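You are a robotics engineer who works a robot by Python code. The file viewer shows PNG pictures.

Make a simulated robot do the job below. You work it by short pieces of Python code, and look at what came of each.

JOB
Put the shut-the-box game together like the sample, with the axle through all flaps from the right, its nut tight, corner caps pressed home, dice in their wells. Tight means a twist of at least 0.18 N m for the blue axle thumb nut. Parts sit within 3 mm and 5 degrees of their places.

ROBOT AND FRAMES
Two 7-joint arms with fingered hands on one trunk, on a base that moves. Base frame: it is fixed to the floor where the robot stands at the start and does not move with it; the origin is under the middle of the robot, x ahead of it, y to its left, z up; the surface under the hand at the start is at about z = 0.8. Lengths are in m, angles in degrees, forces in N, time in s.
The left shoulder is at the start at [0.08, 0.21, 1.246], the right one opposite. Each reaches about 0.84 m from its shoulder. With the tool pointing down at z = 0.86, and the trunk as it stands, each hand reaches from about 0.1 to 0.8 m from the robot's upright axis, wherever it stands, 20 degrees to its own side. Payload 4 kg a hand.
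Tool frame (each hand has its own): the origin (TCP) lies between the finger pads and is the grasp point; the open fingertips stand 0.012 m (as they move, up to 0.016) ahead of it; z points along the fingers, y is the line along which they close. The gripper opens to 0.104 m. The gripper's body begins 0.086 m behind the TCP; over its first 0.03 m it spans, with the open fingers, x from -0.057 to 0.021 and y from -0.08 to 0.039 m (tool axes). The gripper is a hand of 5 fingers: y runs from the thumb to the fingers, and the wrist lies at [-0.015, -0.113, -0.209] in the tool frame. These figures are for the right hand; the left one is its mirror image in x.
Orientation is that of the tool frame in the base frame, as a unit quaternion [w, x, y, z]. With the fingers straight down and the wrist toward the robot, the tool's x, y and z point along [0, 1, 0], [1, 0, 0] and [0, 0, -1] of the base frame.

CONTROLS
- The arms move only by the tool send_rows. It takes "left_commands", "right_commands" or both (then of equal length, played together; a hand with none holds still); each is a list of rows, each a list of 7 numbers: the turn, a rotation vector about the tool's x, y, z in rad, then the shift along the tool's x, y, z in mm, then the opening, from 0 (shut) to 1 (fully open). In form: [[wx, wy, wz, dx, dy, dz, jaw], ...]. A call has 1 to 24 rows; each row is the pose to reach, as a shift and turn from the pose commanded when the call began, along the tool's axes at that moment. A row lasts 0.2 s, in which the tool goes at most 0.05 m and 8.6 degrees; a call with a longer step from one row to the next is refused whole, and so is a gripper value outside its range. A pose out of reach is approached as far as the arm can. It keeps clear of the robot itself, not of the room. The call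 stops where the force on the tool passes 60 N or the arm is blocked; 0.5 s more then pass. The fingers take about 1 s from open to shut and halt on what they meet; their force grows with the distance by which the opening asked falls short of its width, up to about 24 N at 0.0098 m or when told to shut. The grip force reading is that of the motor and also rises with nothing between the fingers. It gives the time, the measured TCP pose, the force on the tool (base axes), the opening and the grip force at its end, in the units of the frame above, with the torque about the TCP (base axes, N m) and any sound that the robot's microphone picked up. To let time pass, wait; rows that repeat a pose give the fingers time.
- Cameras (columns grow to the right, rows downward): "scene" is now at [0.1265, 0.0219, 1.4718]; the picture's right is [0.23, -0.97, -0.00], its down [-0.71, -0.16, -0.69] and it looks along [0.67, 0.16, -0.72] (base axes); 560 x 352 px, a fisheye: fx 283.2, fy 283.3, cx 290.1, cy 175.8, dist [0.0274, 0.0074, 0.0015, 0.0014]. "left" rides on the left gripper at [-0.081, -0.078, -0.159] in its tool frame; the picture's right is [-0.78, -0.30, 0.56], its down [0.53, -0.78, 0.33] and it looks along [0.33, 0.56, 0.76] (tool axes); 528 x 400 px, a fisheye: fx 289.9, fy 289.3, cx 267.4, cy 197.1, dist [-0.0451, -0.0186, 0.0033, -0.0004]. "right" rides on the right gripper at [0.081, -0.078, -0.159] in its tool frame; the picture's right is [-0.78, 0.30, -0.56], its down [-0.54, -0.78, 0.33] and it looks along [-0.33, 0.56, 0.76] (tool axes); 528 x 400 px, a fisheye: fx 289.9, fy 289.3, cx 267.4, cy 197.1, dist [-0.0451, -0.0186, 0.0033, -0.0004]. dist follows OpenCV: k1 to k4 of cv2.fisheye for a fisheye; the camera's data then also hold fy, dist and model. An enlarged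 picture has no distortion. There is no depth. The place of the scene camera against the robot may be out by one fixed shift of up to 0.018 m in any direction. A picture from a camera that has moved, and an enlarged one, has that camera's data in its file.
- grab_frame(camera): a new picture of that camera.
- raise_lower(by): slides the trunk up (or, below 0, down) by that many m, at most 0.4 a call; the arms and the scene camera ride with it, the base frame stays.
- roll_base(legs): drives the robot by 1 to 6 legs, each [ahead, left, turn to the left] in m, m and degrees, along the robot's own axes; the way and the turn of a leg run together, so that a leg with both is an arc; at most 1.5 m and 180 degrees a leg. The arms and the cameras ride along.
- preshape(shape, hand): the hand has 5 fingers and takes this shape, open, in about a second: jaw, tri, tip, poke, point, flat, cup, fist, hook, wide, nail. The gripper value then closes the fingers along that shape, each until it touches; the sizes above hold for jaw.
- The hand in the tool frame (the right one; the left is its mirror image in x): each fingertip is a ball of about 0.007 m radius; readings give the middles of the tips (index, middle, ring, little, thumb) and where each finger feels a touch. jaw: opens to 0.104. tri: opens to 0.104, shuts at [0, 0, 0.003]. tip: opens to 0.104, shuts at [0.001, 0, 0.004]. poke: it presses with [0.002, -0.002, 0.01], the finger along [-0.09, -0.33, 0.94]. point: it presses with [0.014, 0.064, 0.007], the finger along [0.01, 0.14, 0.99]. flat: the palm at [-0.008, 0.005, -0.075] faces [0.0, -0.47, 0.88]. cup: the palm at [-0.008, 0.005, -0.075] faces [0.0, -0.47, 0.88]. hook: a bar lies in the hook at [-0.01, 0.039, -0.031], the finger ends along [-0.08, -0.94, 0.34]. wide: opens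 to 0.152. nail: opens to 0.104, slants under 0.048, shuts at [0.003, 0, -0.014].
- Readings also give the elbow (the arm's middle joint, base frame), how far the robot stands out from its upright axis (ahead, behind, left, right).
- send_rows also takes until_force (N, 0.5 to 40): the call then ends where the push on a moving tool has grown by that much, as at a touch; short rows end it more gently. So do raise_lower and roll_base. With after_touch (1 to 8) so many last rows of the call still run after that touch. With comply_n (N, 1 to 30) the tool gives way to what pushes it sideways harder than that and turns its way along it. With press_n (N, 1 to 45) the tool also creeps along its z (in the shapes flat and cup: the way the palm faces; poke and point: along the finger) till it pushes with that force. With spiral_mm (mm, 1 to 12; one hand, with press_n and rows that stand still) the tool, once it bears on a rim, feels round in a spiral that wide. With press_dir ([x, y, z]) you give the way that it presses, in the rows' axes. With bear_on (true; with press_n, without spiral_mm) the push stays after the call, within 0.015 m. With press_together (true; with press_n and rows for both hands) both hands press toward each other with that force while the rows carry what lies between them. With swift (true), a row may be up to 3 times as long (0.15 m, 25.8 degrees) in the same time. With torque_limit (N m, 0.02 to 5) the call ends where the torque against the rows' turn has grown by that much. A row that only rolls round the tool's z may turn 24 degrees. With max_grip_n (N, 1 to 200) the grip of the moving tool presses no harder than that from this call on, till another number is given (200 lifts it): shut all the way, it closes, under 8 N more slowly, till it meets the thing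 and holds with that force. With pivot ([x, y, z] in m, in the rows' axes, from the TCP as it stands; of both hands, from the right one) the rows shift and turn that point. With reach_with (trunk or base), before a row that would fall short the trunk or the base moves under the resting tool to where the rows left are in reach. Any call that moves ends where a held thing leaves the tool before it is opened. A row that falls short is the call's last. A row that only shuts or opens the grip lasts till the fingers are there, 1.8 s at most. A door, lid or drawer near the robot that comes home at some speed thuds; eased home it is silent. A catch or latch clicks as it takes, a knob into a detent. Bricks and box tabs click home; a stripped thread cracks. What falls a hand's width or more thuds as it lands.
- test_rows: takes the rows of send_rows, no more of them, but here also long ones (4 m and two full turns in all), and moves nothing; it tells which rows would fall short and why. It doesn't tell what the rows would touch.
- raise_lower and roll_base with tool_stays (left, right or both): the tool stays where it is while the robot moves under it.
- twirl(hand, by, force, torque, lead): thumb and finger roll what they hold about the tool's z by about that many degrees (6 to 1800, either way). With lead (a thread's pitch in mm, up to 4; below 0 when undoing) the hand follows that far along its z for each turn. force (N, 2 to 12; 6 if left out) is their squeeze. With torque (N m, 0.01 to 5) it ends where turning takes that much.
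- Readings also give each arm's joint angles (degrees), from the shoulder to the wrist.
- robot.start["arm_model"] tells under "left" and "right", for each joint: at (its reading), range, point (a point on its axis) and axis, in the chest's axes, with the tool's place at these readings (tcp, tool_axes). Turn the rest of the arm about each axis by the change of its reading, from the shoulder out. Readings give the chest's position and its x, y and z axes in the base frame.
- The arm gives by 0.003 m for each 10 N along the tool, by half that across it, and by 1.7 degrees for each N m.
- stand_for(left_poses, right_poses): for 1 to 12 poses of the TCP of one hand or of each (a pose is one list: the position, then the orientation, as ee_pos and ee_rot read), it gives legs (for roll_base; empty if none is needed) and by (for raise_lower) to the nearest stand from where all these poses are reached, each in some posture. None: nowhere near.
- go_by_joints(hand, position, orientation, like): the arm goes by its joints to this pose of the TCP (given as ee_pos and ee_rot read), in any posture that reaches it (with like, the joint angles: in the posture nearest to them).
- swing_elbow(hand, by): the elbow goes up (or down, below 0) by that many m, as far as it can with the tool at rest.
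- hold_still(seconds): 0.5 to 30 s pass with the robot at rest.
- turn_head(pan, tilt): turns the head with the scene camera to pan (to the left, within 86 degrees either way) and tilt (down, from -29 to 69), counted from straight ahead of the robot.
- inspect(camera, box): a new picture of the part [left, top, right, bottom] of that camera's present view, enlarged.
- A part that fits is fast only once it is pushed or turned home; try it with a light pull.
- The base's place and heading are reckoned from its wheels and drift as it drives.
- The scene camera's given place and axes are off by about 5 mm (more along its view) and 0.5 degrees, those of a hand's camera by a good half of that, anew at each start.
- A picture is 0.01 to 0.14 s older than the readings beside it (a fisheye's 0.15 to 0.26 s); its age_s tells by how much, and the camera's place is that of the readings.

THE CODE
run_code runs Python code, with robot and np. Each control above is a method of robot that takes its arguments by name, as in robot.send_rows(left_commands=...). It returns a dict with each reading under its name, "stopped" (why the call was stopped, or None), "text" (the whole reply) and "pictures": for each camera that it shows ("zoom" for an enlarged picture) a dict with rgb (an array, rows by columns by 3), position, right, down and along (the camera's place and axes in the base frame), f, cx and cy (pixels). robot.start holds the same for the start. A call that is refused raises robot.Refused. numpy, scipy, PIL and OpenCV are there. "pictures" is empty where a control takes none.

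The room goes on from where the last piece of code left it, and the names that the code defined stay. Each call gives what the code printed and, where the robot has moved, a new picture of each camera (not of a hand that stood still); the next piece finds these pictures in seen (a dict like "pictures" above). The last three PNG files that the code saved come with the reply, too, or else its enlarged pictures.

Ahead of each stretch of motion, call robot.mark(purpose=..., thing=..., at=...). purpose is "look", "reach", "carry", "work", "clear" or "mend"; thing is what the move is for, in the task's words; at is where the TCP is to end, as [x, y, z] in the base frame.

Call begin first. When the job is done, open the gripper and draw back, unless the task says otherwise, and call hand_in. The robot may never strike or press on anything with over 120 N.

Request:
begin()

```text
The code runs in /workdir/runs/start0.
clock: 0.0
left_ee_pos: [0.4474, 0.2476, 1.0347]
left_ee_rot: [-0.001, 0.707, 0.707, -0.001]
left_ft_force: [-0.7, 0.3, -0.7]
left_wrist_torque: [-0.01, 0.02, 0.02]
left_gripper_width: 0.1036
left_grasp_force: 0.1
left_shape: jaw
left_fingertips: [[-0.0059, 0.0577, 0.0022], [0.0108, 0.059, 0.0036], [0.0275, 0.0604, 0.0003], [0.0432, 0.0572, -0.019], [0.0002, -0.0585, 0.0017]]
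left_joint angles: [11.2, 28.9, 0.8, 121.9, 7.5, -114.1, -6.7]
left_elbow: [0.2044, 0.2348, 0.9721]
right_ee_pos: [0.5444, -0.1626, 1.103]
right_ee_rot: [0.0, 0.708, 0.707, 0.0]
right_ft_force: [-0.4, 0.1, -0.4]
right_wrist_torque: [0.01, 0.01, -0.02]
right_gripper_width: 0.1037
right_grasp_force: 0.0
right_shape: jaw
right_fingertips: [[0.0062, 0.0581, 0.0023], [-0.0115, 0.0588, 0.0045], [-0.0279, 0.0584, -0.0002], [-0.0422, 0.0565, -0.0191], [0.0001, -0.0591, 0.0014]]
right_joint angles: [8.2, 52.7, -17.4, 99.8, 10.3, -113.2, 14.4]
right_elbow: [0.3048, -0.2481, 1.0467]
trunk travel left (down, up): [-0.621, 0.219]
robot x, y, heading: [0.0, 0.0009, 0.0]
stands out: [0.621, 0.27, 0.31, 0.304]
chest position: [0.0031, 0.0009, 1.2454]
chest axes: [[1.0, 0.0, -0.0026], [0.0, 1.0, -0.0001], [0.0026, 0.0001, 1.0]]
head pan, tilt: [13.1, 46.3]
at 0 s; pictures: scene, right, left
```

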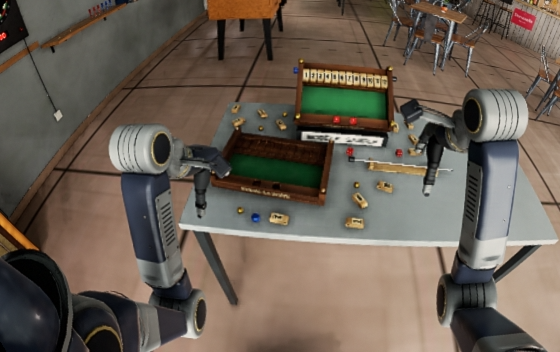

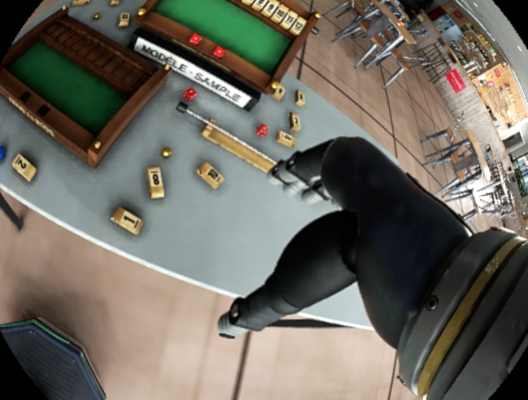

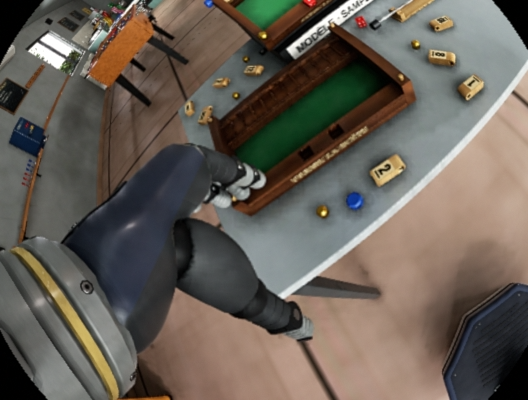

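```python
import numpy as np, cv2, json
from PIL import Image
print(robot.start.keys())
for k,v in robot.start['pictures'].items():
    print(k,{a:(b if a!='rgb' else b.shape) for a,b in v.items()})
print(robot.start['arm_model'])
def save(p,name):
    Image.fromarray(np.asarray(p['rgb']).astype(np.uint8)).save(name)
r=robot.inspect(camera='scene',box=[280,50,420,160])
print(r['text'])
for k,v in r['pictures'].items():
    print(k,{a:(b if a!='rgb' else b.shape) for a,b in v.items()})
r2=robot.inspect(camera='scene',box=[200,95,350,235])
r3=robot.inspect(camera='scene',box=[330,110,470,240])
```

```text
dict_keys(['stopped', 'text', 'clock', 'left_ee_pos', 'left_ee_rot', 'left_ft_force', 'left_wrist_torque', 'left_gripper_width', 'left_grasp_force', 'left_shape', 'left_fingertips', 'left_joint angles', 'left_elbow', 'right_ee_pos', 'right_ee_rot', 'right_ft_force', 'right_wrist_torque', 'right_gripper_width', 'right_grasp_force', 'right_shape', 'right_fingertips', 'right_joint angles', 'right_elbow', 'trunk travel left (down, up)', 'robot x, y, heading', 'stands out', 'chest position', 'chest axes', 'head pan, tilt', 'pictures', 'arm_model'])
scene {'position': array([0.1265, 0.0219, 1.4718]), 'right': array([ 2.273e-01, -9.738e-01, -5.000e-04]), 'down': array([-0.7057, -0.1644, -0.6891]), 'along': array([ 0.671 ,  0.157 , -0.7246]), 'f': 283.2, 'cx': 290.1, 'cy': 175.8, 'fy': 283.3, 'dist': array([0.0274, 0.0074, 0.0015, 0.0014]), 'model': 'fisheye', 'age_s': 0.227, 'rgb': (352, 560, 3)}
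right {'position': array([ 0.4676, -0.0834,  1.2617]), 'right': array([ 0.2973, -0.7751,  0.5574]), 'down': array([-0.7764, -0.5361, -0.3313]), 'along': array([ 0.5557, -0.3343, -0.7613]), 'f': 289.9, 'cx': 267.4, 'cy': 197.1, 'fy': 289.3, 'dist': array([-0.0451, -0.0186,  0.0033, -0.0004]), 'model': 'fisheye', 'age_s': 0.244, 'rgb': (400, 528, 3)}
left {'position': array([0.3698, 0.167 , 1.1949]), 'right': array([-0.2965, -0.7762, -0.5564]), 'down': array([-0.7776,  0.5345, -0.3312]), 'along': array([ 0.5545,  0.3345, -0.762 ]), 'f': 289.9, 'cx': 267.4, 'cy': 197.1, 'fy': 289.3, 'dist': array([-0.0451, -0.0186,  0.0033, -0.0004]), 'model': 'fisheye', 'age_s': 0.196, 'rgb': (400, 528, 3)}
{'left': {'at': [11.17, 28.9, 0.78, 121.88, 7.47, -114.12, -6.66], 'range': [[-107.0, 107.0], [-66.0, 124.0], [-147.0, 147.0], [2.0, 147.0], [-164.0, 164.0], [-115.0, 115.0], [-172.0, 172.0]], 'point': [[0.0765, 0.2098, 0.0703], [0.0767, 0.2098, 0.0003], [0.1196, 0.2183, -0.0783], [0.2026, 0.2343, -0.2716], [0.231, 0.2409, -0.178], [0.3277, 0.2625, 0.0003], [0.3701, 0.2625, -0.0554]], 'axis': [[-0.0026, -0.0001, 1.0], [0.1938, -0.981, 0.0004], [-0.4764, -0.0938, 0.8742], [0.2054, -0.9787, 0.007], [-0.4743, -0.1057, -0.874], [0.0924, -0.9933, 0.07], [-0.6052, -0.0002, 0.7961]], 'slides': [False, False, False, False, False, False, False], 'tcp': [0.4421, 0.2475, -0.2085], 'tool_axes': [[0.0, 1.0, 0.0002], [1.0, 0.0, 0.0043], [0.0043, 0.0002, -1.0]]}, 'right': {'at': [8.18, 52.7, -17.37, 99.82, 10.25, -113.24, 14.45], 'range': [[-107.0, 107.0], [-66.0, 124.0], [-147.0, 147.0], [2.0, 147.0], [-164.0, 164.0], [-115.0, 115.0], [-172.0, 172.0]], 'point': [[0.0765, -0.2102, 0.0703], [0.0767, -0.2102, 0.0003], [0.1477, -0.2204, -0.0541], [0.3011, -0.2484, -0.1961], [0.3286, -0.2249, -0.105], [0.4243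, -0.1781, 0.069], [0.4667, -0.1781, 0.0133]], 'axis': [[0.0026, 0.0001, -1.0], [-0.1423, -0.9898, -0.0005], [0.789, -0.1131, -0.6039], [0.0427, -0.9705, 0.2375], [0.4694, 0.2293, 0.8527], [0.1989, -0.9683, 0.1509], [0.6052, 0.0003, -0.7961]], 'slides': [False, False, False, False, False, False, False], 'tcp': [0.5387, -0.163, -0.1398], 'tool_axes': [[-0.0003, 1.0, 0.0001], [1.0, 0.0003, 0.0042], [0.0042, 0.0001, -1.0]]}}
3.52 times; it has an f, cx and cy of its own
zoom {'position': array([0.1265, 0.0219, 1.4718]), 'right': array([ 2.273e-01, -9.738e-01, -5.000e-04]), 'down': array([-0.7057, -0.1644, -0.6891]), 'along': array([ 0.671 ,  0.157 , -0.7246]), 'f': 995.6, 'cx': 37.6, 'cy': 560.4, 'age_s': 0.227, 'rgb': (560, 560, 3)}
at 0 s; pictures: 002_zoom.png, 003_zoom.png, 004_zoom.png
```

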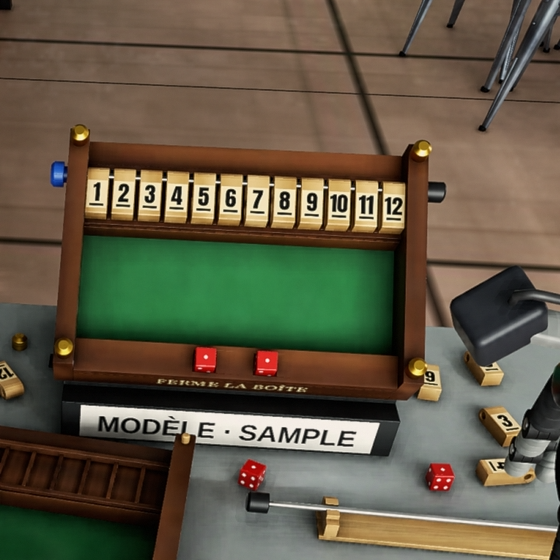

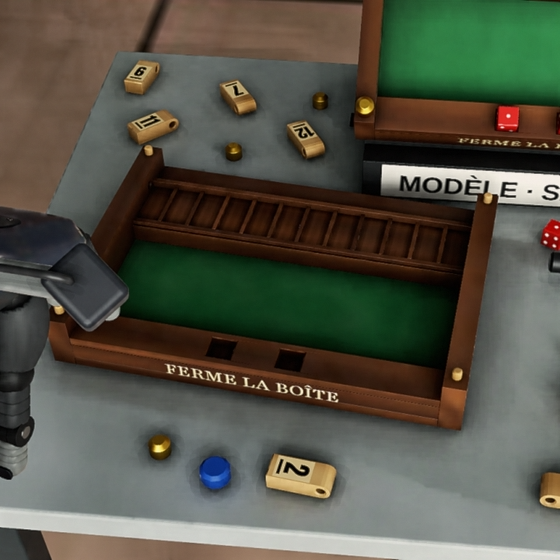

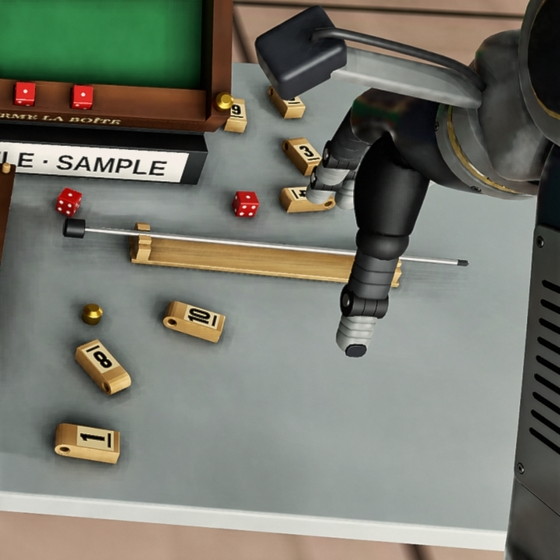

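```python
Z={}
def zoom(cam,box,name=None):
    r=robot.inspect(camera=cam,box=box)
    p=r['pictures']['zoom']
    if name: Z[name]=p
    return p
zoom('scene',[288,55,348,115],'sL');zoom('scene',[345,55,405,115],'sR');zoom('scene',[222,122,292,192],'bL')
```

```text
at 0 s; pictures: 005_zoom.png, 006_zoom.png, 007_zoom.png
```

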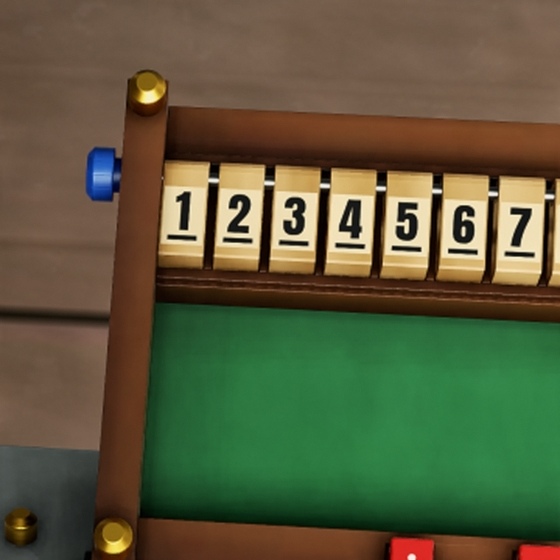

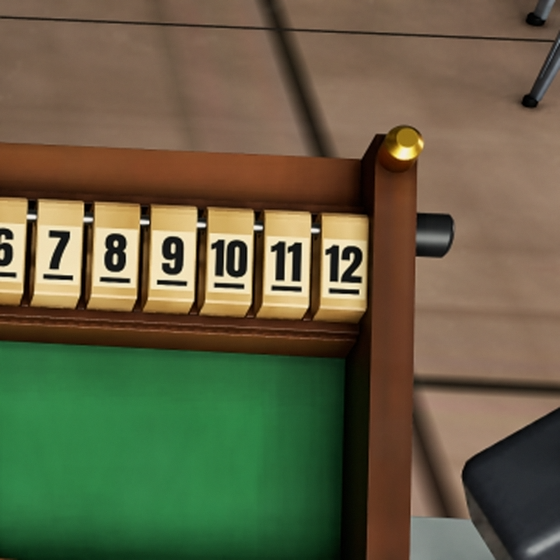

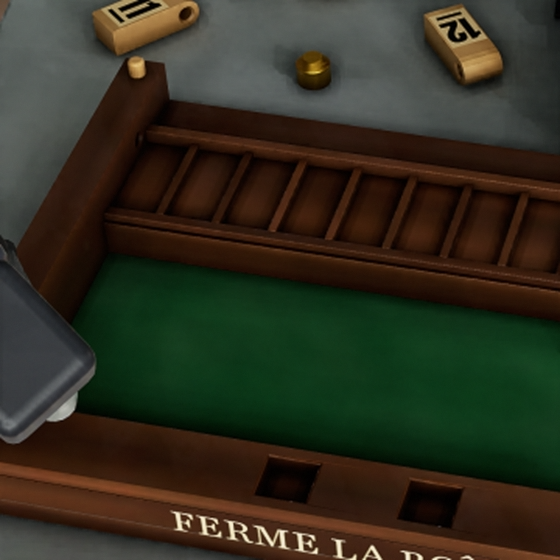

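```python
zoom('left',[190,20,420,220],'L1');zoom('right',[0,0,180,180],'R1');zoom('right',[130,0,330,160],'R2')
```

```text
at 0 s; pictures: 008_zoom.png, 009_zoom.png, 010_zoom.png
```

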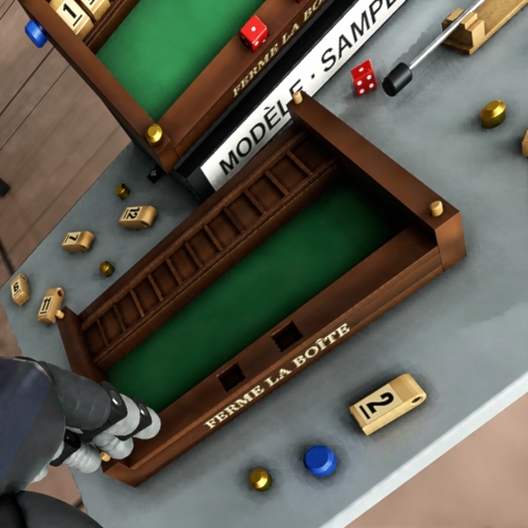

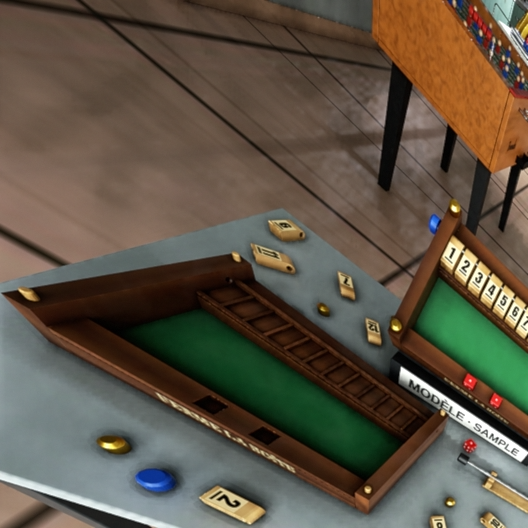

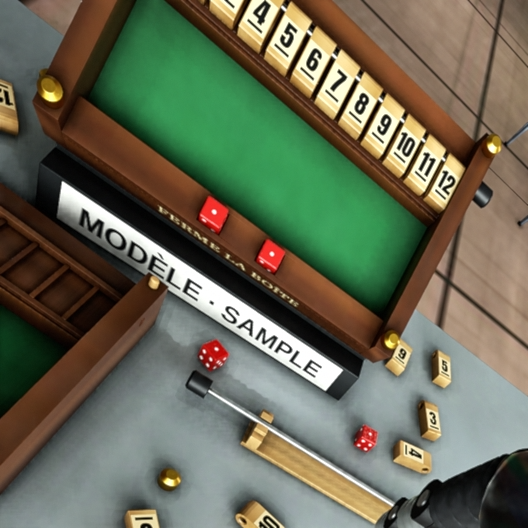

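```python
zoom('scene',[225,97,295,167],'fL');zoom('scene',[385,112,435,162],'fR');zoom('scene',[338,172,400,234],'fF')
```

```text
at 0 s; pictures: 011_zoom.png, 012_zoom.png, 013_zoom.png
```

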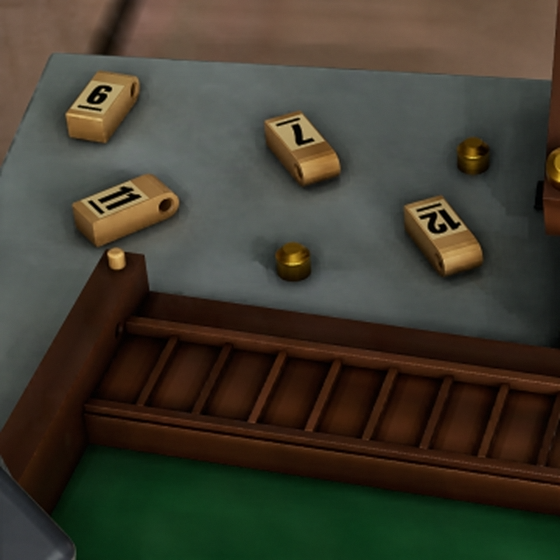

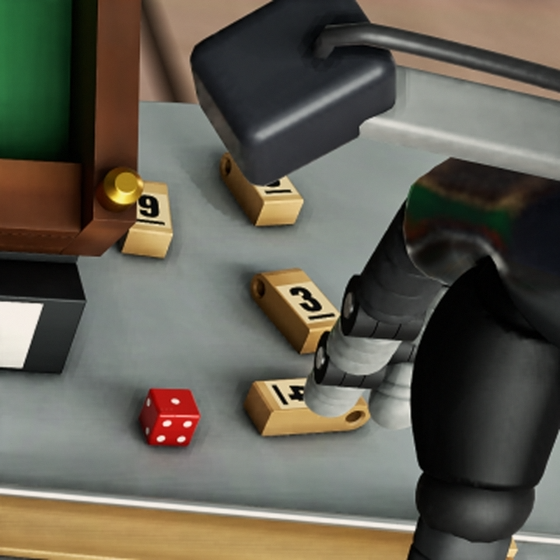

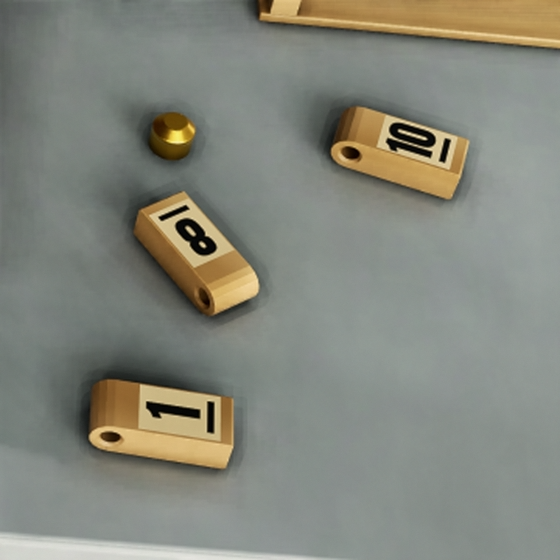

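```python
zoom('left',[305,135,415,245],'L2');zoom('right',[240,70,320,160],'R3');zoom('right',[160,70,250,200],'R4')
```

```text
at 0 s; pictures: 014_zoom.png, 015_zoom.png, 016_zoom.png
```

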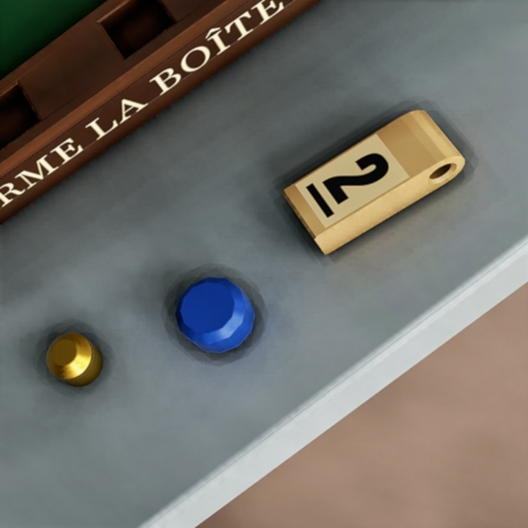

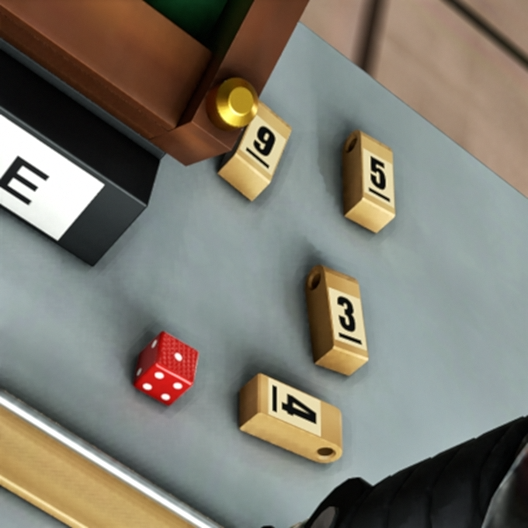

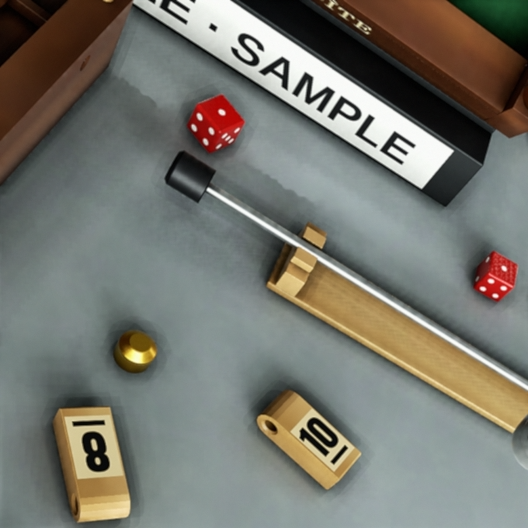

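```python
from scipy.spatial.transform import Rotation as Rot
from scipy.optimize import least_squares
def camR(p): 
    R=np.array([p['right'],p['down'],p['along']],float).T
    U,S,Vt=np.linalg.svd(R); return U@Vt
def ray(p,uv):
    u,v=uv
    if 'dist' in p and p.get('dist') is not None:
        x=(u-p['cx'])/p['f']; y=(v-p['cy'])/p['fy']; td=np.hypot(x,y); k=p['dist']; t=td
        for _ in range(20): t=td/(1+k[0]*t**2+k[1]*t**4+k[2]*t**6+k[3]*t**8)
        d=np.array([x/td*np.sin(t),y/td*np.sin(t),np.cos(t)])
    else:
        d=np.array([(u-p['cx'])/p['f'],(v-p['cy'])/p['f'],1.]); d/=np.linalg.norm(d)
    return np.array(p['position'],float),camR(p)@d
def proj(p,X):
    X=np.asarray(X,float); c=(X-np.array(p['position']))@camR(p)
    if 'dist' in p and p.get('dist') is not None:
        r=np.hypot(c[...,0],c[...,1]); t=np.arctan2(r,c[...,2]); k=p['dist']
        td=t*(1+k[0]*t**2+k[1]*t**4+k[2]*t**6+k[3]*t**8)
        return np.stack([p['f']*td*c[...,0]/r+p['cx'],p['fy']*td*c[...,1]/r+p['cy']],-1)
    return np.stack([p['f']*c[...,0]/c[...,2]+p['cx'],p['f']*c[...,1]/c[...,2]+p['cy']],-1)
def onz(p,uv,z):
    o,d=ray(p,uv); return o+d*(z-o[2])/d[2]
def tri(obs):
    A=np.zeros((3,3));b=np.zeros(3);rs=[]
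    for p,uv in obs:
        o,d=ray(p,uv);M=np.eye(3)-np.outer(d,d);A+=M;b+=M@o;rs.append((o,M))
    X=np.linalg.solve(A,b)
    return X,[round(float(np.linalg.norm(M@(X-o)))*1000,1) for o,M in rs]
np.set_printoptions(precision=4,suppress=True,linewidth=160)
Z['s1']=r['pictures']['zoom'];Z['s2']=r2['pictures']['zoom'];Z['s3']=r3['pictures']['zoom']
pts={
'pegFR':[('s2',(457,371)),('L1',(436,206)),('R1',(368,489))],
'pegBR':[('s2',(490,197)),('L1',(298,95)),('R2',(154,281))],
'pegBL':[('fL',(115,253)),('L1',(60,313)),('R1',(235,255))],
'pegFL':[('s2',(58,309)),('L1',(105,456)),('R1',(24,292))],
'capA':[('s2',(159,442)),('L2',(68,351)),('R1',(109,441))],
'nut':[('s2',(214,467)),('L2',(208,308)),('R1',(150,477))],
'hole2':[('s2',(319,491)),('L2',(441,172))],
'capB':[('fF',(173,121)),('L1',(495,108)),('R4',(136,344))],
'hole10':[('fF',(350,153)),('R4',(270,427))],
'hole4':[('fR',(355,415)),('R3',(326,452))],
'die2':[('fR',(175,401)),('R3',(179,356))],
'scapFR':[('sR',(404,144)),('R2',(493,144))],
'scapNR':[('fR',(124,182)),('R3',(238,100))],
'scapNL':[('sL',(114,534)),('R2',(49,85)),('L1',(154,131))],
}
for k,o in pts.items():
    print(k,*tri([(Z[n],uv) for n,uv in o]))
```

```text
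pegFR [0.6591 0.0402 0.8612] [9.5, 4.4, 5.6]
pegBR [0.8792 0.0437 0.8635] [7.7, 4.1, 4.0]
pegBL [0.8841 0.3873 0.855 ] [10.2, 8.1, 3.2]
pegFL [0.6565 0.3844 0.8523] [8.9, 7.3, 3.0]
capA [0.5712 0.2661 0.8112] [10.0, 6.5, 3.9]
nut [0.5543 0.2134 0.8169] [9.9, 5.8, 4.4]
hole2 [0.531  0.1296 0.8557] [2.8, 2.8]
capB [ 0.7437 -0.0577  0.8221] [8.5, 4.6, 5.7]
hole10 [ 0.7717 -0.1341  0.79  ] [5.8, 5.8]
hole4 [ 0.9478 -0.2835  0.8256] [5.4, 5.4]
die2 [ 0.9945 -0.2179  0.7771] [5.2, 5.2]
scapFR [ 1.205  -0.1352  1.0223] [2.8, 2.8]
scapNR [ 1.1438 -0.1862  0.8014] [1.7, 1.7]
scapNL [0.9281 0.1748 0.9134] [8.7, 2.9, 6.0]
at 0 s; pictures: none, as the robot has not moved
```

```python
def corr(p,d):
    # d: 6-vector, shift (camera axes) and rotation (camera axes)
    q=dict(p);R=camR(p);R2=R@Rot.from_rotvec(d[3:]).as_matrix()
    q['position']=np.array(p['position'])+R@d[:3];q['right'],q['down'],q['along']=R2.T
    return q
camof={'s1':'scene','s2':'scene','s3':'scene','sL':'scene','sR':'scene','bL':'scene','fL':'scene','fR':'scene','fF':'scene','L1':'left','L2':'left','R1':'right','R2':'right','R3':'right','R4':'right'}
def bundle(pts,extra=None,verbose=True):
    names=list(pts);X0=np.array([tri([(Z[n],uv) for n,uv in pts[k]])[0] for k in names])
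    cams=['scene','left','right'];sig=np.array([[.011]*3+[.009]*3,[.0025]*3+[.004]*3,[.0025]*3+[.004]*3])
    def f(x):
        D=x[:18].reshape(3,6);X=x[18:].reshape(-1,3);res=list((D/sig).ravel())
        for k,P in zip(names,X):
            for n,uv in pts[k]:
                p=corr(Z[n],D[cams.index(camof[n])]);res+=list((proj(p,P)-uv)/1.5)
        if extra: res+=list(extra(dict(zip(names,X))))
        return np.array(res)
    s=least_squares(f,np.r_[np.zeros(18),X0.ravel()],loss='soft_l1')
    D=s.x[:18].reshape(3,6);X=dict(zip(names,s.x[18:].reshape(-1,3)))
    if verbose:
        print(D)
        for k in names: print(k,X[k],[np.round(proj(corr(Z[n],D[cams.index(camof[n])]),X[k])-uv,1).tolist() for n,uv in pts[k]])
    return dict(zip(cams,D)),X
def ex(X):
    z=[X[k][2] for k in ['pegFR','pegBR','pegBL','pegFL']];h=[X[k][2] for k in ['hole2','hole10','hole4']]
    return list((np.array(z)-np.mean(z))/.0007)+list((np.array(h)-np.mean(h))/.0007)+[(X['capA'][2]-X['capB'][2])/.0007]
CD,X=bundle(pts,ex)
def ortho(p,z,x0,x1,y0,y1,res):
    xs=np.arange(x1,x0,-res);ys=np.arange(y1,y0,-res)
    G=np.stack([*np.meshgrid(xs,ys,indexing='ij'),np.full((len(xs),len(ys)),z)],-1)
    uv=proj(p,G).astype(np.float32)
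    return cv2.remap(np.asarray(p['rgb']).astype(np.uint8),uv[...,0],uv[...,1],cv2.INTER_CUBIC)
im=ortho(corr(robot.start['pictures']['scene'],CD['scene']),0.81,0.3,1.3,-0.8,0.7,0.0015)
for x in np.arange(0.3,1.3,0.1):
    cv2.line(im,(0,int((1.3-x)/.0015)),(im.shape[1],int((1.3-x)/.0015)),(255,255,0),1);cv2.putText(im,'%.1f'%x,(0,int((1.3-x)/.0015)),0,.4,(255,255,255))
for y in np.arange(-.8,.7,0.1):
    cv2.line(im,(int((.7-y)/.0015),0),(int((.7-y)/.0015),im.shape[0]),(255,255,0),1);cv2.putText(im,'%.1f'%y,(int((.7-y)/.0015),12),0,.4,(255,255,255))
Image.fromarray(im).save('top.png')
```

```text
[[ 0.0099  0.0017  0.0024 -0.0027  0.0037 -0.006 ]
 [-0.0005  0.0001  0.0001 -0.0008 -0.002  -0.0023]
 [ 0.      0.0003 -0.0001 -0.0025 -0.0014  0.0037]]
pegFR [0.6614 0.0363 0.8583] [[0.3, 0.4], [-0.1, -0.1], [-0.3, -0.6]]
pegBR [0.885  0.04   0.8584] [[-1.2, -0.6], [0.7, 0.5], [0.7, 0.2]]
pegBL [0.88   0.3804 0.8583] [[0.2, 0.7], [-1.4, -0.4], [0.3, -0.9]]
pegFL [0.6518 0.3746 0.8583] [[0.1, -0.6], [-0.1, 0.2], [-0.2, 0.5]]
capA [0.5698 0.2598 0.815 ] [[0.3, -0.8], [0.3, 0.1], [-0.4, -0.5]]
nut [0.5541 0.2087 0.8181] [[-0.3, -0.1], [0.2, 0.0], [0.1, -0.5]]
hole2 [0.5571 0.1242 0.8095] [[0.4, 0.2], [-0.2, 0.1]]
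capB [ 0.75   -0.0629  0.8151] [[-0.2, 1.5], [-1.5, -0.8], [0.4, -0.2]]
hole10 [ 0.7556 -0.1372  0.8094] [[0.2, -0.2], [-0.3, 0.0]]
hole4 [ 0.9655 -0.2973  0.8094] [[0.1, -0.2], [-0.2, 0.1]]
die2 [ 0.9539 -0.2138  0.8107] [[-0.0, -0.0], [0.0, 0.0]]
scapFR [ 1.1592 -0.1368  1.0378] [[-0.2, 0.1], [0.6, 0.1]]
scapNR [ 0.9746 -0.1625  0.9135] [[-0.0, -0.0], [-0.0, 0.0]]
scapNL [0.928  0.1708 0.9124] [[-0.2, -1.0], [-0.6, 1.1], [0.6, 0.0]]
at 0 s; pictures: top.png
```

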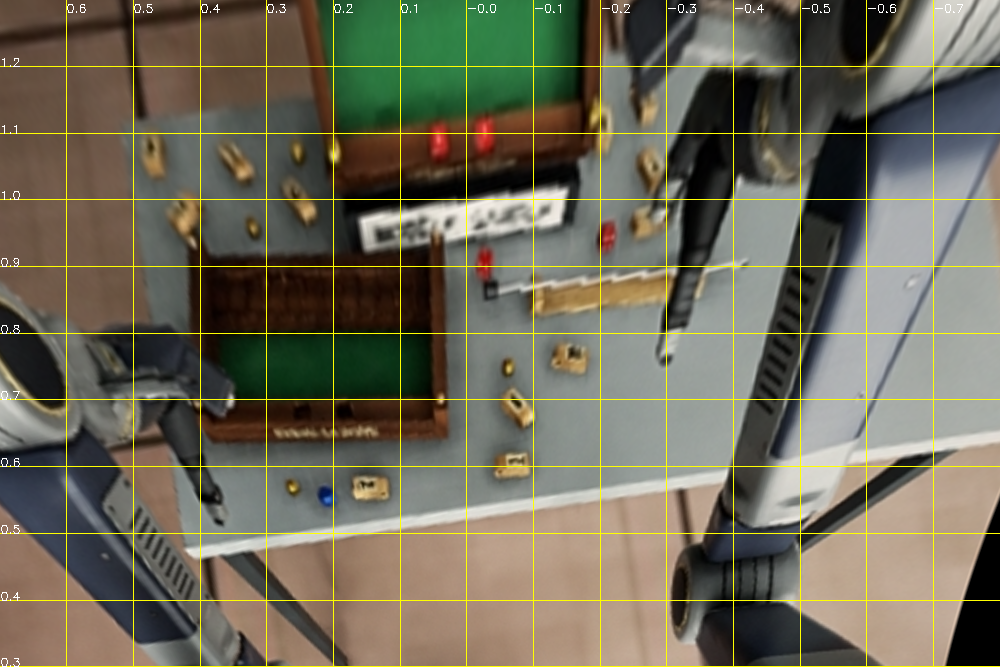

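```python
import time
zoom('right',[130,55,205,130],'R5');zoom('scene',[410,140,470,200],'aT');zoom('left',[290,25,370,105],'L3')
```

```text
at 0 s; pictures: 017_zoom.png, 018_zoom.png, 019_zoom.png
```

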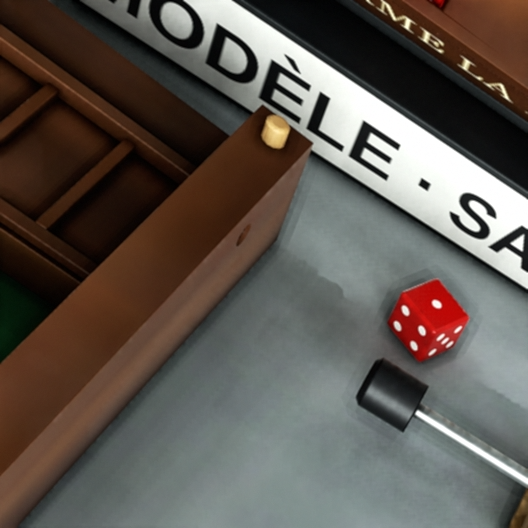

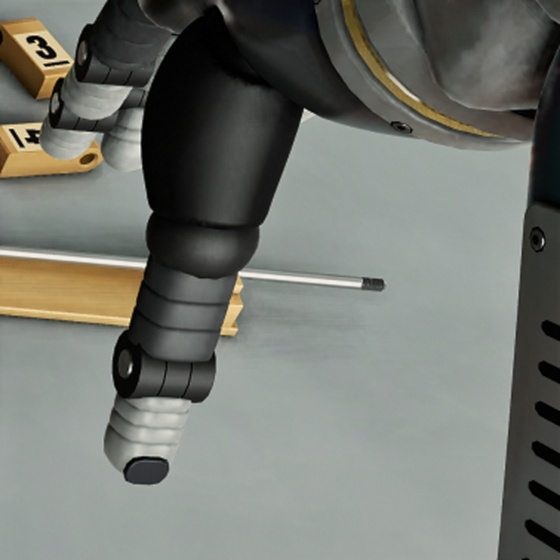

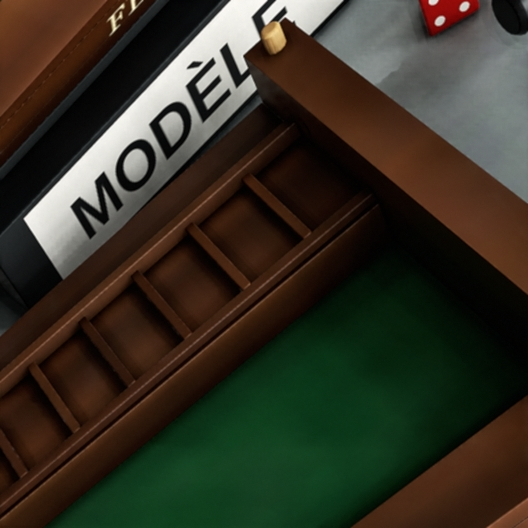

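```python
def bright(p,g=0.55):
    a=np.asarray(p['rgb']).astype(float)/255
    return (a**g*255).astype(np.uint8)
def show(names,fn,g=0.6,scale=1.0):
    ims=[bright(Z[n] if isinstance(n,str) else n,g) for n in names]
    h=max(i.shape[0] for i in ims)
    ims=[np.pad(i,((0,h-i.shape[0]),(0,0),(0,0))) for i in ims]
    im=np.hstack(ims)
    if scale!=1: im=cv2.resize(im,None,fx=scale,fy=scale,interpolation=cv2.INTER_CUBIC)
    Image.fromarray(im).save(fn)
zoom('scene',[285,130,345,190],'bR');zoom('left',[190,0,250,60],'L4');zoom('right',[20,20,100,100],'R6');zoom('left',[205,95,275,165],'L5')
show(['bL','bR'],'a.png');show(['L4','R6'],'b.png');show(['L5','L3'],'c.png')
```

```text
at 0 s; pictures: a.png, b.png, c.png
```

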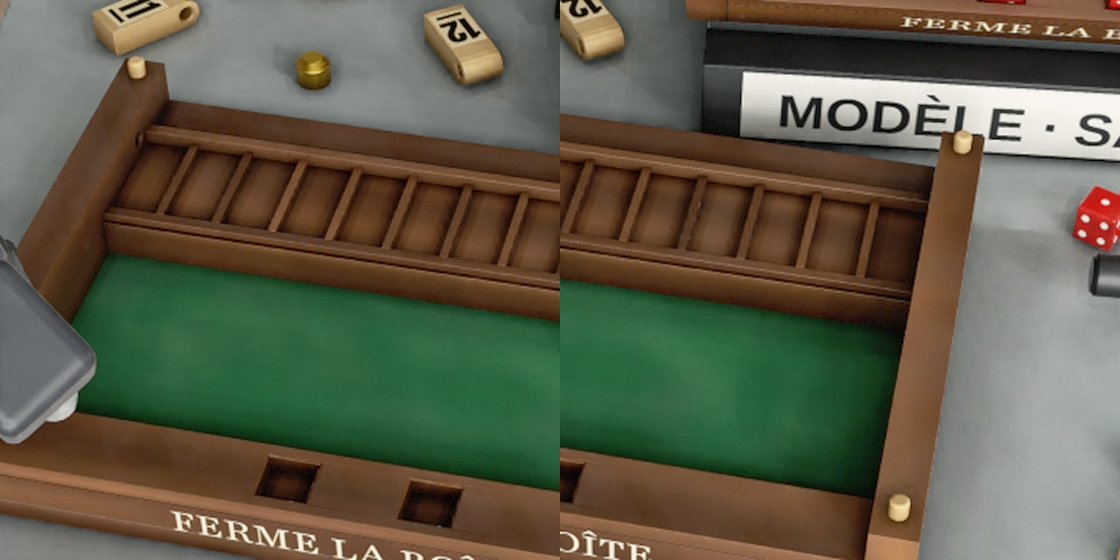

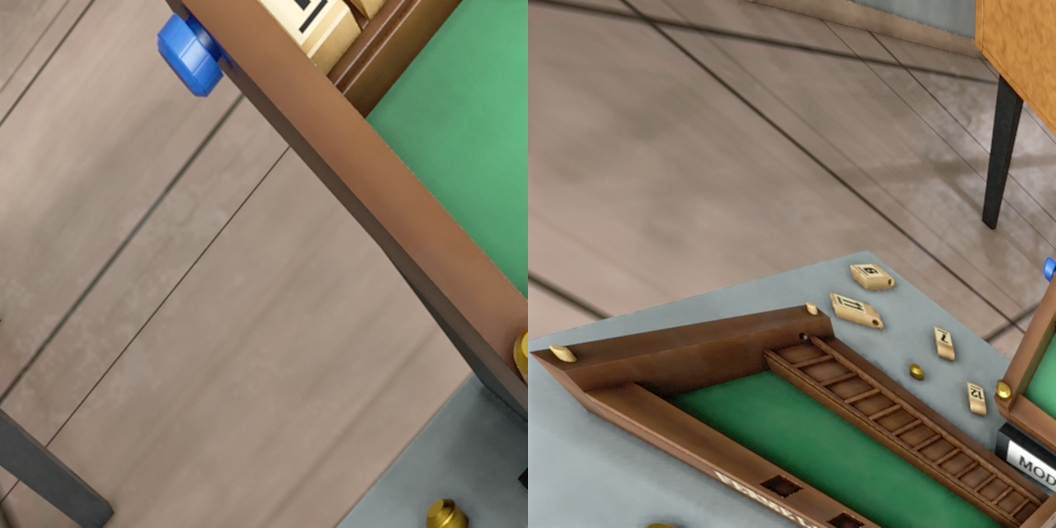

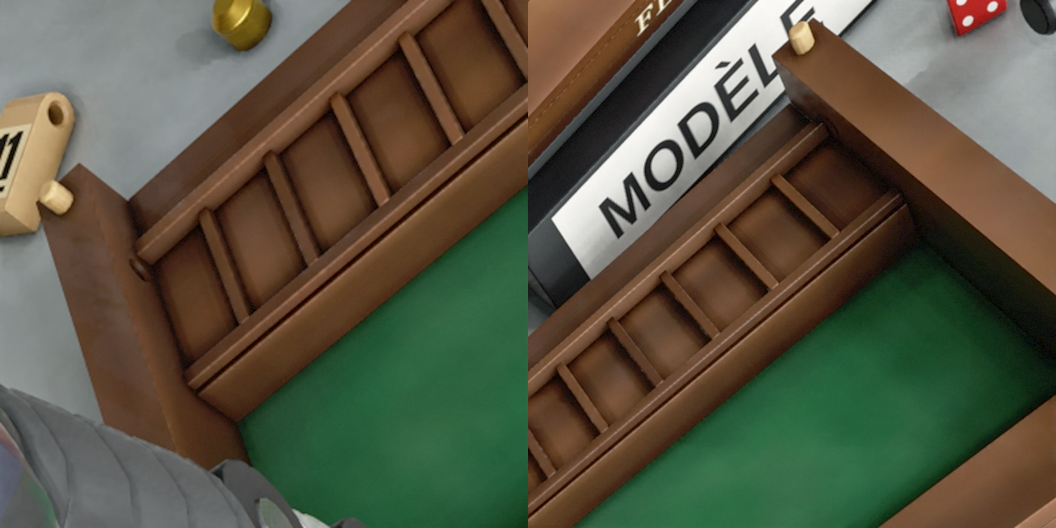

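```python
AM=robot.start['arm_model']
ST=robot.start
def Rq(q): return Rot.from_quat([q[1],q[2],q[3],q[0]]).as_matrix()
def qR(R):
    q=Rot.from_matrix(R).as_quat(); return [q[3],q[0],q[1],q[2]]
def Rz(a): return Rot.from_euler('z',a,degrees=True).as_matrix()
def Rx(a): return Rot.from_euler('x',a,degrees=True).as_matrix()
def Ry(a): return Rot.from_euler('y',a,degrees=True).as_matrix()
R0=np.array([[0,1,0],[1,0,0],[0,0,-1.]]).T
def Rdown(yaw): return Rz(yaw)@R0
def rodr(a,t):
    K=np.array([[0,-a[2],a[1]],[a[2],0,-a[0]],[-a[1],a[0],0]]);return np.eye(3)+np.sin(t)*K+(1-np.cos(t))*K@K
MOD={}
for h in ['left','right']:
    m=AM[h];ax=np.array(m['axis']);ax/=np.linalg.norm(ax,axis=1)[:,None]
    MOD[h]=dict(at=np.array(m['at']),ax=ax,pt=np.array(m['point']),rng=np.array(m['range']),tcp=np.array(m['tcp']),R=np.array(m['tool_axes']).T)
def fk(h,q,full=False):
    m=MOD[h];R=np.eye(3);t=np.zeros(3);A=[];P=[]
    for i in range(7):
        A.append(R@m['ax'][i]);P.append(R@m['pt'][i]+t)
        Ri=rodr(m['ax'][i],np.radians(q[i]-m['at'][i]));t=t+R@(m['pt'][i]-Ri@m['pt'][i]);R=R@Ri
    p=R@m['tcp']+t;Rt=R@m['R']
    return (p,Rt,np.array(A),np.array(P)) if full else (p,Rt)
def ik(h,p,R,q0,it=60,marg=2.0):
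    q=np.array(q0,float);lo,hi=MOD[h]['rng'].T;lo=lo+marg;hi=hi-marg;q=np.clip(q,lo,hi)
    for _ in range(it):
        pp,RR,A,P=fk(h,q,True)
        e=np.r_[p-pp,0.25*Rot.from_matrix(R@RR.T).as_rotvec()]
        if np.linalg.norm(e)<3e-4: return q,True
        J=np.vstack([np.cross(A,pp-P).T,0.25*A.T]);free=np.ones(7,bool)
        for k in range(3):
            Jf=J*free;dq=np.degrees(Jf.T@np.linalg.solve(Jf@Jf.T+2e-4*np.eye(6),e))
            bad=((q<=lo+1e-6)&(dq<0))|((q>=hi-1e-6)&(dq>0))
            if not bad.any():break
            free&=~bad
        dq*=min(1,20/max(1e-9,np.abs(dq).max()));q=np.clip(q+dq,lo,hi)
    return q,False
for h in MOD:
    p,R,A,P=fk(h,MOD[h]['at'],True);print(h,np.linalg.norm(P[3]-P[1]),np.linalg.norm(P[5]-P[3]),R.T@(P[5]-p),R.T@A[6])
def yawscan(h,P,chest,Rf=Rdown):
    out={}
    q0,ok=ik(h,np.array(P)-chest,Rf(0),MOD[h]['at'])
    rng=[]
    for s in(-1,1):
        q=q0.copy();last=None
        for a in range(0,200,10):
            q2,ok=ik(h,np.array(P)-chest,Rf(s*a),q)
            if not ok and last is not None:break
            if ok: last=s*a
            q=q2
        rng.append(last)
    return rng
for chest in [np.array([.3,.2,1.245]),np.array([.35,.2,1.2]),np.array([.35,.2,1.3]),np.array([.35,.1,1.15])]:
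    print(chest)
    for nm,P in dict(p1=(.83,.35,.84),p7=(.83,.2,.84),p12=(.83,.07,.84),f7=(1.05,.345,.81),f12=(1.0,.25,.81),f6=(1.06,.47,.81),f2=(.565,.14,.81),f8=(.69,-.075,.81),f5=(1.13,-.27,.81)).items():
        print(nm,'L',yawscan('left',P,chest),'R',yawscan('right',P,chest))
```

```text
left 0.3006337805370515 0.3006241174623221 [ 0.015  -0.1135 -0.2093] [-0.     -0.6018 -0.7987]
right 0.30064523944343435 0.3006631670158485 [-0.015  -0.1135 -0.2093] [0.     0.6018 0.7986]
[0.3   0.2   1.245]
p1 L [-150, 150] R [-40, 100]
p7 L [-130, 100] R [-100, 130]
p12 L [-110, 50] R [-150, 150]
f7 L [None, None] R [None, None]
f12 L [-40, 20] R [None, None]
f6 L [None, None] R [None, None]
f2 L [-190, 150] R [-190, 190]
f8 L [-120, 20] R [-190, 190]
f5 L [None, None] R [None, None]
[0.35 0.2  1.2 ]
p1 L [-190, 180] R [-60, 130]
p7 L [-190, 140] R [-140, 190]
p12 L [-140, 70] R [-180, 190]
f7 L [-50, 50] R [None, None]
f12 L [-80, 60] R [-30, 70]
f6 L [-30, 60] R [None, None]
f2 L [-190, 20] R [-180, 130]
f8 L [-140, 30] R [-110, 190]
f5 L [None, None] R [None, None]
[0.35 0.2  1.3 ]
p1 L [-190, 170] R [-50, 110]
p7 L [-150, 110] R [-110, 150]
p12 L [-120, 50] R [-160, 190]
f7 L [-20, 20] R [None, None]
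f12 L [-50, 40] R [0, 40]
f6 L [0, 30] R [None, None]
f2 L [-190, 140] R [-190, 150]
f8 L [-120, 10] R [-110, 190]
f5 L [None, None] R [None, None]
[0.35 0.1  1.15]
p1 L [-190, 190] R [-30, 110]
p7 L [-190, 170] R [-100, 160]
p12 L [-190, 140] R [-160, 190]
f7 L [-50, 70] R [None, None]
f12 L [-80, 80] R [0, 50]
f6 L [-20, 70] R [None, None]
f2 L [-120, 120] R [-100, 190]
f8 L [-190, 110] R [-120, 190]
f5 L [None, None] R [None, None]
at 0 s; pictures: none, as the robot has not moved
```

```python
from scipy.spatial import ConvexHull
from scipy import ndimage as ndi
def zoom_at(cam,P,half,pic=None,minw=None):
    # enlarged picture round world point P, half width in m
    p=pic or CUR[cam];uv=proj(p,P);d=np.linalg.norm(np.array(P)-p['position'])
    w=max(half/d*p['f'],minw or (p['rgb'].shape[1]/12.))
    H,W=p['rgb'].shape[:2]
    b=[max(0,uv[0]-w),max(0,uv[1]-w),min(W,uv[0]+w),min(H,uv[1]+w)]
    z=robot.inspect(camera=cam,box=[int(round(v)) for v in b])['pictures']['zoom'];z['cam']=cam
    return z
CUR=dict(robot.start['pictures'])
def chroma(p,kind):
    a=cv2.GaussianBlur(np.asarray(p['rgb']).astype(np.float32),(0,0),0.7)
    R,G,B=a[...,0],a[...,1],a[...,2]
    if kind=='wood': return (R-B)/(R+B+20)
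    if kind=='gold': return (R-B)/(R+B+20)
    if kind=='red': return (R-G)/(R+G+20)
    if kind=='blue': return (B-R)/(R+B+20)
def contour(p,uv,kind,thr,rad):
    c=chroma(p,kind);m=ndi.binary_fill_holes(ndi.binary_closing(c>thr,iterations=2))
    yy,xx=np.mgrid[:m.shape[0],:m.shape[1]];m&=(xx-uv[0])**2+(yy-uv[1])**2<rad**2
    lab,n=ndi.label(m)
    if n==0:return None
    idx=ndi.distance_transform_edt(lab==0,return_distances=False,return_indices=True)
    v=int(np.clip(uv[1],0,m.shape[0]-1));u=int(np.clip(uv[0],0,m.shape[1]-1))
    l=lab[idx[0][v,u],idx[1][v,u]];m=(lab==l).astype(np.float32)
    m4=cv2.resize(cv2.GaussianBlur(m,(0,0),1.0),None,fx=4,fy=4,interpolation=cv2.INTER_CUBIC)>0.5
    cs,_=cv2.findContours(m4.astype(np.uint8),cv2.RETR_EXTERNAL,cv2.CHAIN_APPROX_NONE)
    c=max(cs,key=len)[:,0,:].astype(float);c=(c+.5)/4-.5
    return c[np.linspace(0,len(c)-1,90).astype(int)]
def flapV(L,W,T):
    # origin: middle of the underside, x toward the hole end
    a=np.radians(np.linspace(-90,90,11));pr=[(-L/2,0),(-L/2,T)]+[(L/2-T/2+T/2*np.cos(t),T/2+T/2*np.sin(t)) for t in a]
    return np.array([(x,s*W/2,z) for x,z in pr for s in(-1,1)])
def hulld(uv,c):
    e=ConvexHull(uv).equations;return (c@e[:,:2].T+e[:,2]).max(1)
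def drawhull(im,uv,col=(0,255,0)):
    h=uv[ConvexHull(uv).vertices];cv2.polylines(im,[np.round(h*16).astype(np.int32)],True,col,1,cv2.LINE_AA,4)
def cc(p): return corr(p,CD[p['cam']])
for k in Z: Z[k]['cam']=camof.get(k,{'R':'right','L':'left'}.get(k[0],'scene'))
def init(n,a,b,z=0.816):
    A=onz(cc(Z[n]),a,z);B=onz(cc(Z[n]),b,z);m=(A+B)/2;return [m[0],m[1],np.degrees(np.arctan2(*(B-A)[[1,0]]))]
F0={6:init('fL',(86,112),(118,73)),11:init('fL',(82,213),(170,182)),7:init('fL',(283,116),(322,160)),12:init('fL',(423,199),(465,250)),
 8:init('fF',(161,201),(235,280)),1:init('fF',(233,420),(92,402)),10:init('fF',(464,157),(343,122)),2:init('L2',(299,213),(440,128)),
 9:init('R3',(252,174),(283,112)),5:init('R3',(378,210),(368,135)),3:init('R3',(350,353),(338,268)),4:init('R3',(258,390),(342,422))}
vis={'scene':[6,11,7,12,8,1,10,2],'left':[6,7,12,2,1,8,10],'right':[1,8,10,2,5,3,4,12,7]}
OB=[]
for cam,ks in vis.items():
    for k in ks:
        P=np.r_[F0[k][:2],.81];z=zoom_at(cam,P,.045);uv=proj(cc(z),P)
        c=contour(z,uv,'wood',.12,200);OB.append((k,z,c))
def fitall(OB,F0):
    ks=sorted(set(o[0] for o in OB));cams=['scene','left','right'];sig=np.array([[.011]*3+[.009]*3,[.0025]*3+[.004]*3,[.0025]*3+[.004]*3])
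    def f(x):
        D=x[:18].reshape(3,6);L,W,T,zt=x[18:22];Q=x[22:].reshape(-1,3);V=flapV(L,W,T);res=[(D/sig).ravel()]
        for k,z,c in OB:
            q=Q[ks.index(k)];P=V@Rz(np.degrees(q[2])).T+[q[0],q[1],zt]
            res.append(hulld(proj(corr(z,D[cams.index(z['cam'])]),P),c)/3)
        return np.concatenate(res)
    x0=np.r_[np.concatenate([CD[c] for c in cams]),.048,.022,.016,.8,np.concatenate([[F0[k][0],F0[k][1],np.radians(F0[k][2])] for k in ks])]
    s=least_squares(f,x0,loss='soft_l1',f_scale=.4,x_scale=0.01)
    x=s.x;return dict(zip(cams,x[:18].reshape(3,6))),x[18:22],{k:[*q[:2],np.degrees(q[2])] for k,q in zip(ks,x[22:].reshape(-1,3))},s
CD2,dims,F1,s=fitall(OB,F0);print(CD2,dims,np.std(s.fun[18:])*3)
for k in F1:print(k,np.array(F1[k]))
tiles=[]
for k,z,c in OB:
    im=np.asarray(z['rgb']).copy();q=F1[k];uv=proj(corr(z,CD2[z['cam']]),flapV(*dims[:3])@Rz(q[2]).T+[q[0],q[1],dims[3]]);drawhull(im,uv)
    m=uv.mean(0);tiles.append(cv2.getRectSubPix(im,(200,200),tuple(map(float,m))))
Image.fromarray(np.vstack([np.hstack(tiles[i:i+6]) for i in range(0,24,6)])).save('a.png')
```

```text
{'scene': array([ 0.0073,  0.0043,  0.0006,  0.001 ,  0.0071, -0.0156]), 'left': array([ 0.0007,  0.0004,  0.0013, -0.0003, -0.0007, -0.0089]), 'right': array([ 0.0005, -0.0008, -0.0027,  0.0011,  0.0059, -0.0033])} [0.0526 0.0228 0.0161 0.7983] 14.29026746001733
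1 [ 0.6061 -0.0706 92.9721]
2 [  0.5694   0.1407 -89.4639]
3 [ 1.0602 -0.2809 25.6681]
4 [  0.9823  -0.2806 -70.0526]
5 [ 1.1672 -0.269  20.7456]
6 [ 1.0738  0.4698 -1.9886]
7 [   1.0583    0.3468 -137.6086]
8 [   0.6908   -0.0793 -138.9924]
10 [ 0.7697 -0.1589 79.3493]
11 [  0.8948   0.3714 -45.4254]
12 [   1.        0.2507 -140.1328]
at 0 s; pictures: a.png
```

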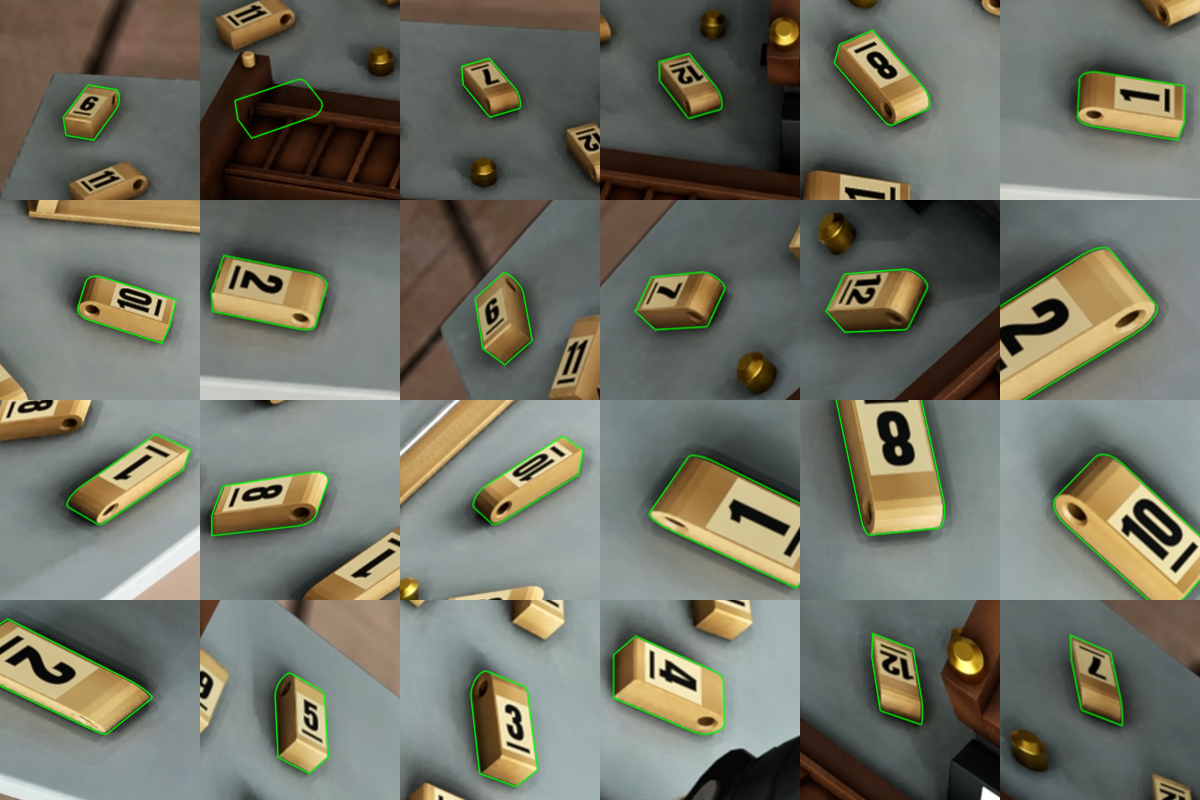

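```python
CD=CD2
for c in CUR: CUR[c]['cam']=c
S=cc(CUR['scene']);Lc=cc(CUR['left']);Rc=cc(CUR['right'])
print('leg foot',onz(S,(234,304),0),'leg top',tri([(S,(203,233)),(Lc,(312,286))]), onz(Lc,(378,293),0))
print('right leg',onz(S,(497,277),0))
for z in (0.2,0.3,0.4):
    print(z,[onz(Lc,uv,z)[:2] for uv in[(444,399),(446,366),(466,318),(510,283)]],[onz(Rc,uv,z)[:2] for uv in[(2,325),(30,319),(72,333),(100,372),(104,398)]])
print('edge',[onz(S,uv,.798)[:2] for uv in[(180,223),(300,233),(420,239),(555,238),(238,103),(292,104),(398,112)]])
a=zoom('left',[380,240,528,400]);b=zoom('right',[0,270,140,400]);c=zoom('scene',[170,200,300,330])
show([a,b,c],'a.png')
```

```text
leg foot [0.5119 0.3875 0.    ] leg top (array([0.4749, 0.3333, 0.7937]), [8.1, 8.1]) [0.5234 0.3784 0.    ]
right leg [ 0.9506 -1.1718 -0.    ]
0.2 [array([0.0083, 0.2616]), array([0.134 , 0.2211]), array([0.2573, 0.1013]), array([ 0.2656, -0.0929])] [array([0.1367, 0.2146]), array([0.2459, 0.1107]), array([ 0.3011, -0.0563]), array([ 0.2149, -0.2003]), array([ 0.1139, -0.245 ])]
0.3 [array([0.0447, 0.2521]), array([0.1578, 0.2156]), array([0.2686, 0.1079]), array([ 0.2761, -0.0668])] [array([0.1677, 0.1867]), array([0.2667, 0.0925]), array([ 0.3167, -0.0587]), array([ 0.2386, -0.1893]), array([ 0.1471, -0.2297])]
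0.4 [array([0.0811, 0.2426]), array([0.1815, 0.2102]), array([0.28  , 0.1145]), array([ 0.2866, -0.0406])] [array([0.1988, 0.1588]), array([0.2874, 0.0744]), array([ 0.3323, -0.0612]), array([ 0.2623, -0.1782]), array([ 0.1803, -0.2145])]
edge [array([0.4825, 0.4223]), array([0.5429, 0.0755]), array([ 0.5958, -0.2727]), array([ 0.6845, -0.8487]), array([1.1299, 0.4854]), array([1.1779, 0.2477]), array([ 1.2617, -0.2296])]
at 0 s; pictures: a.png
```

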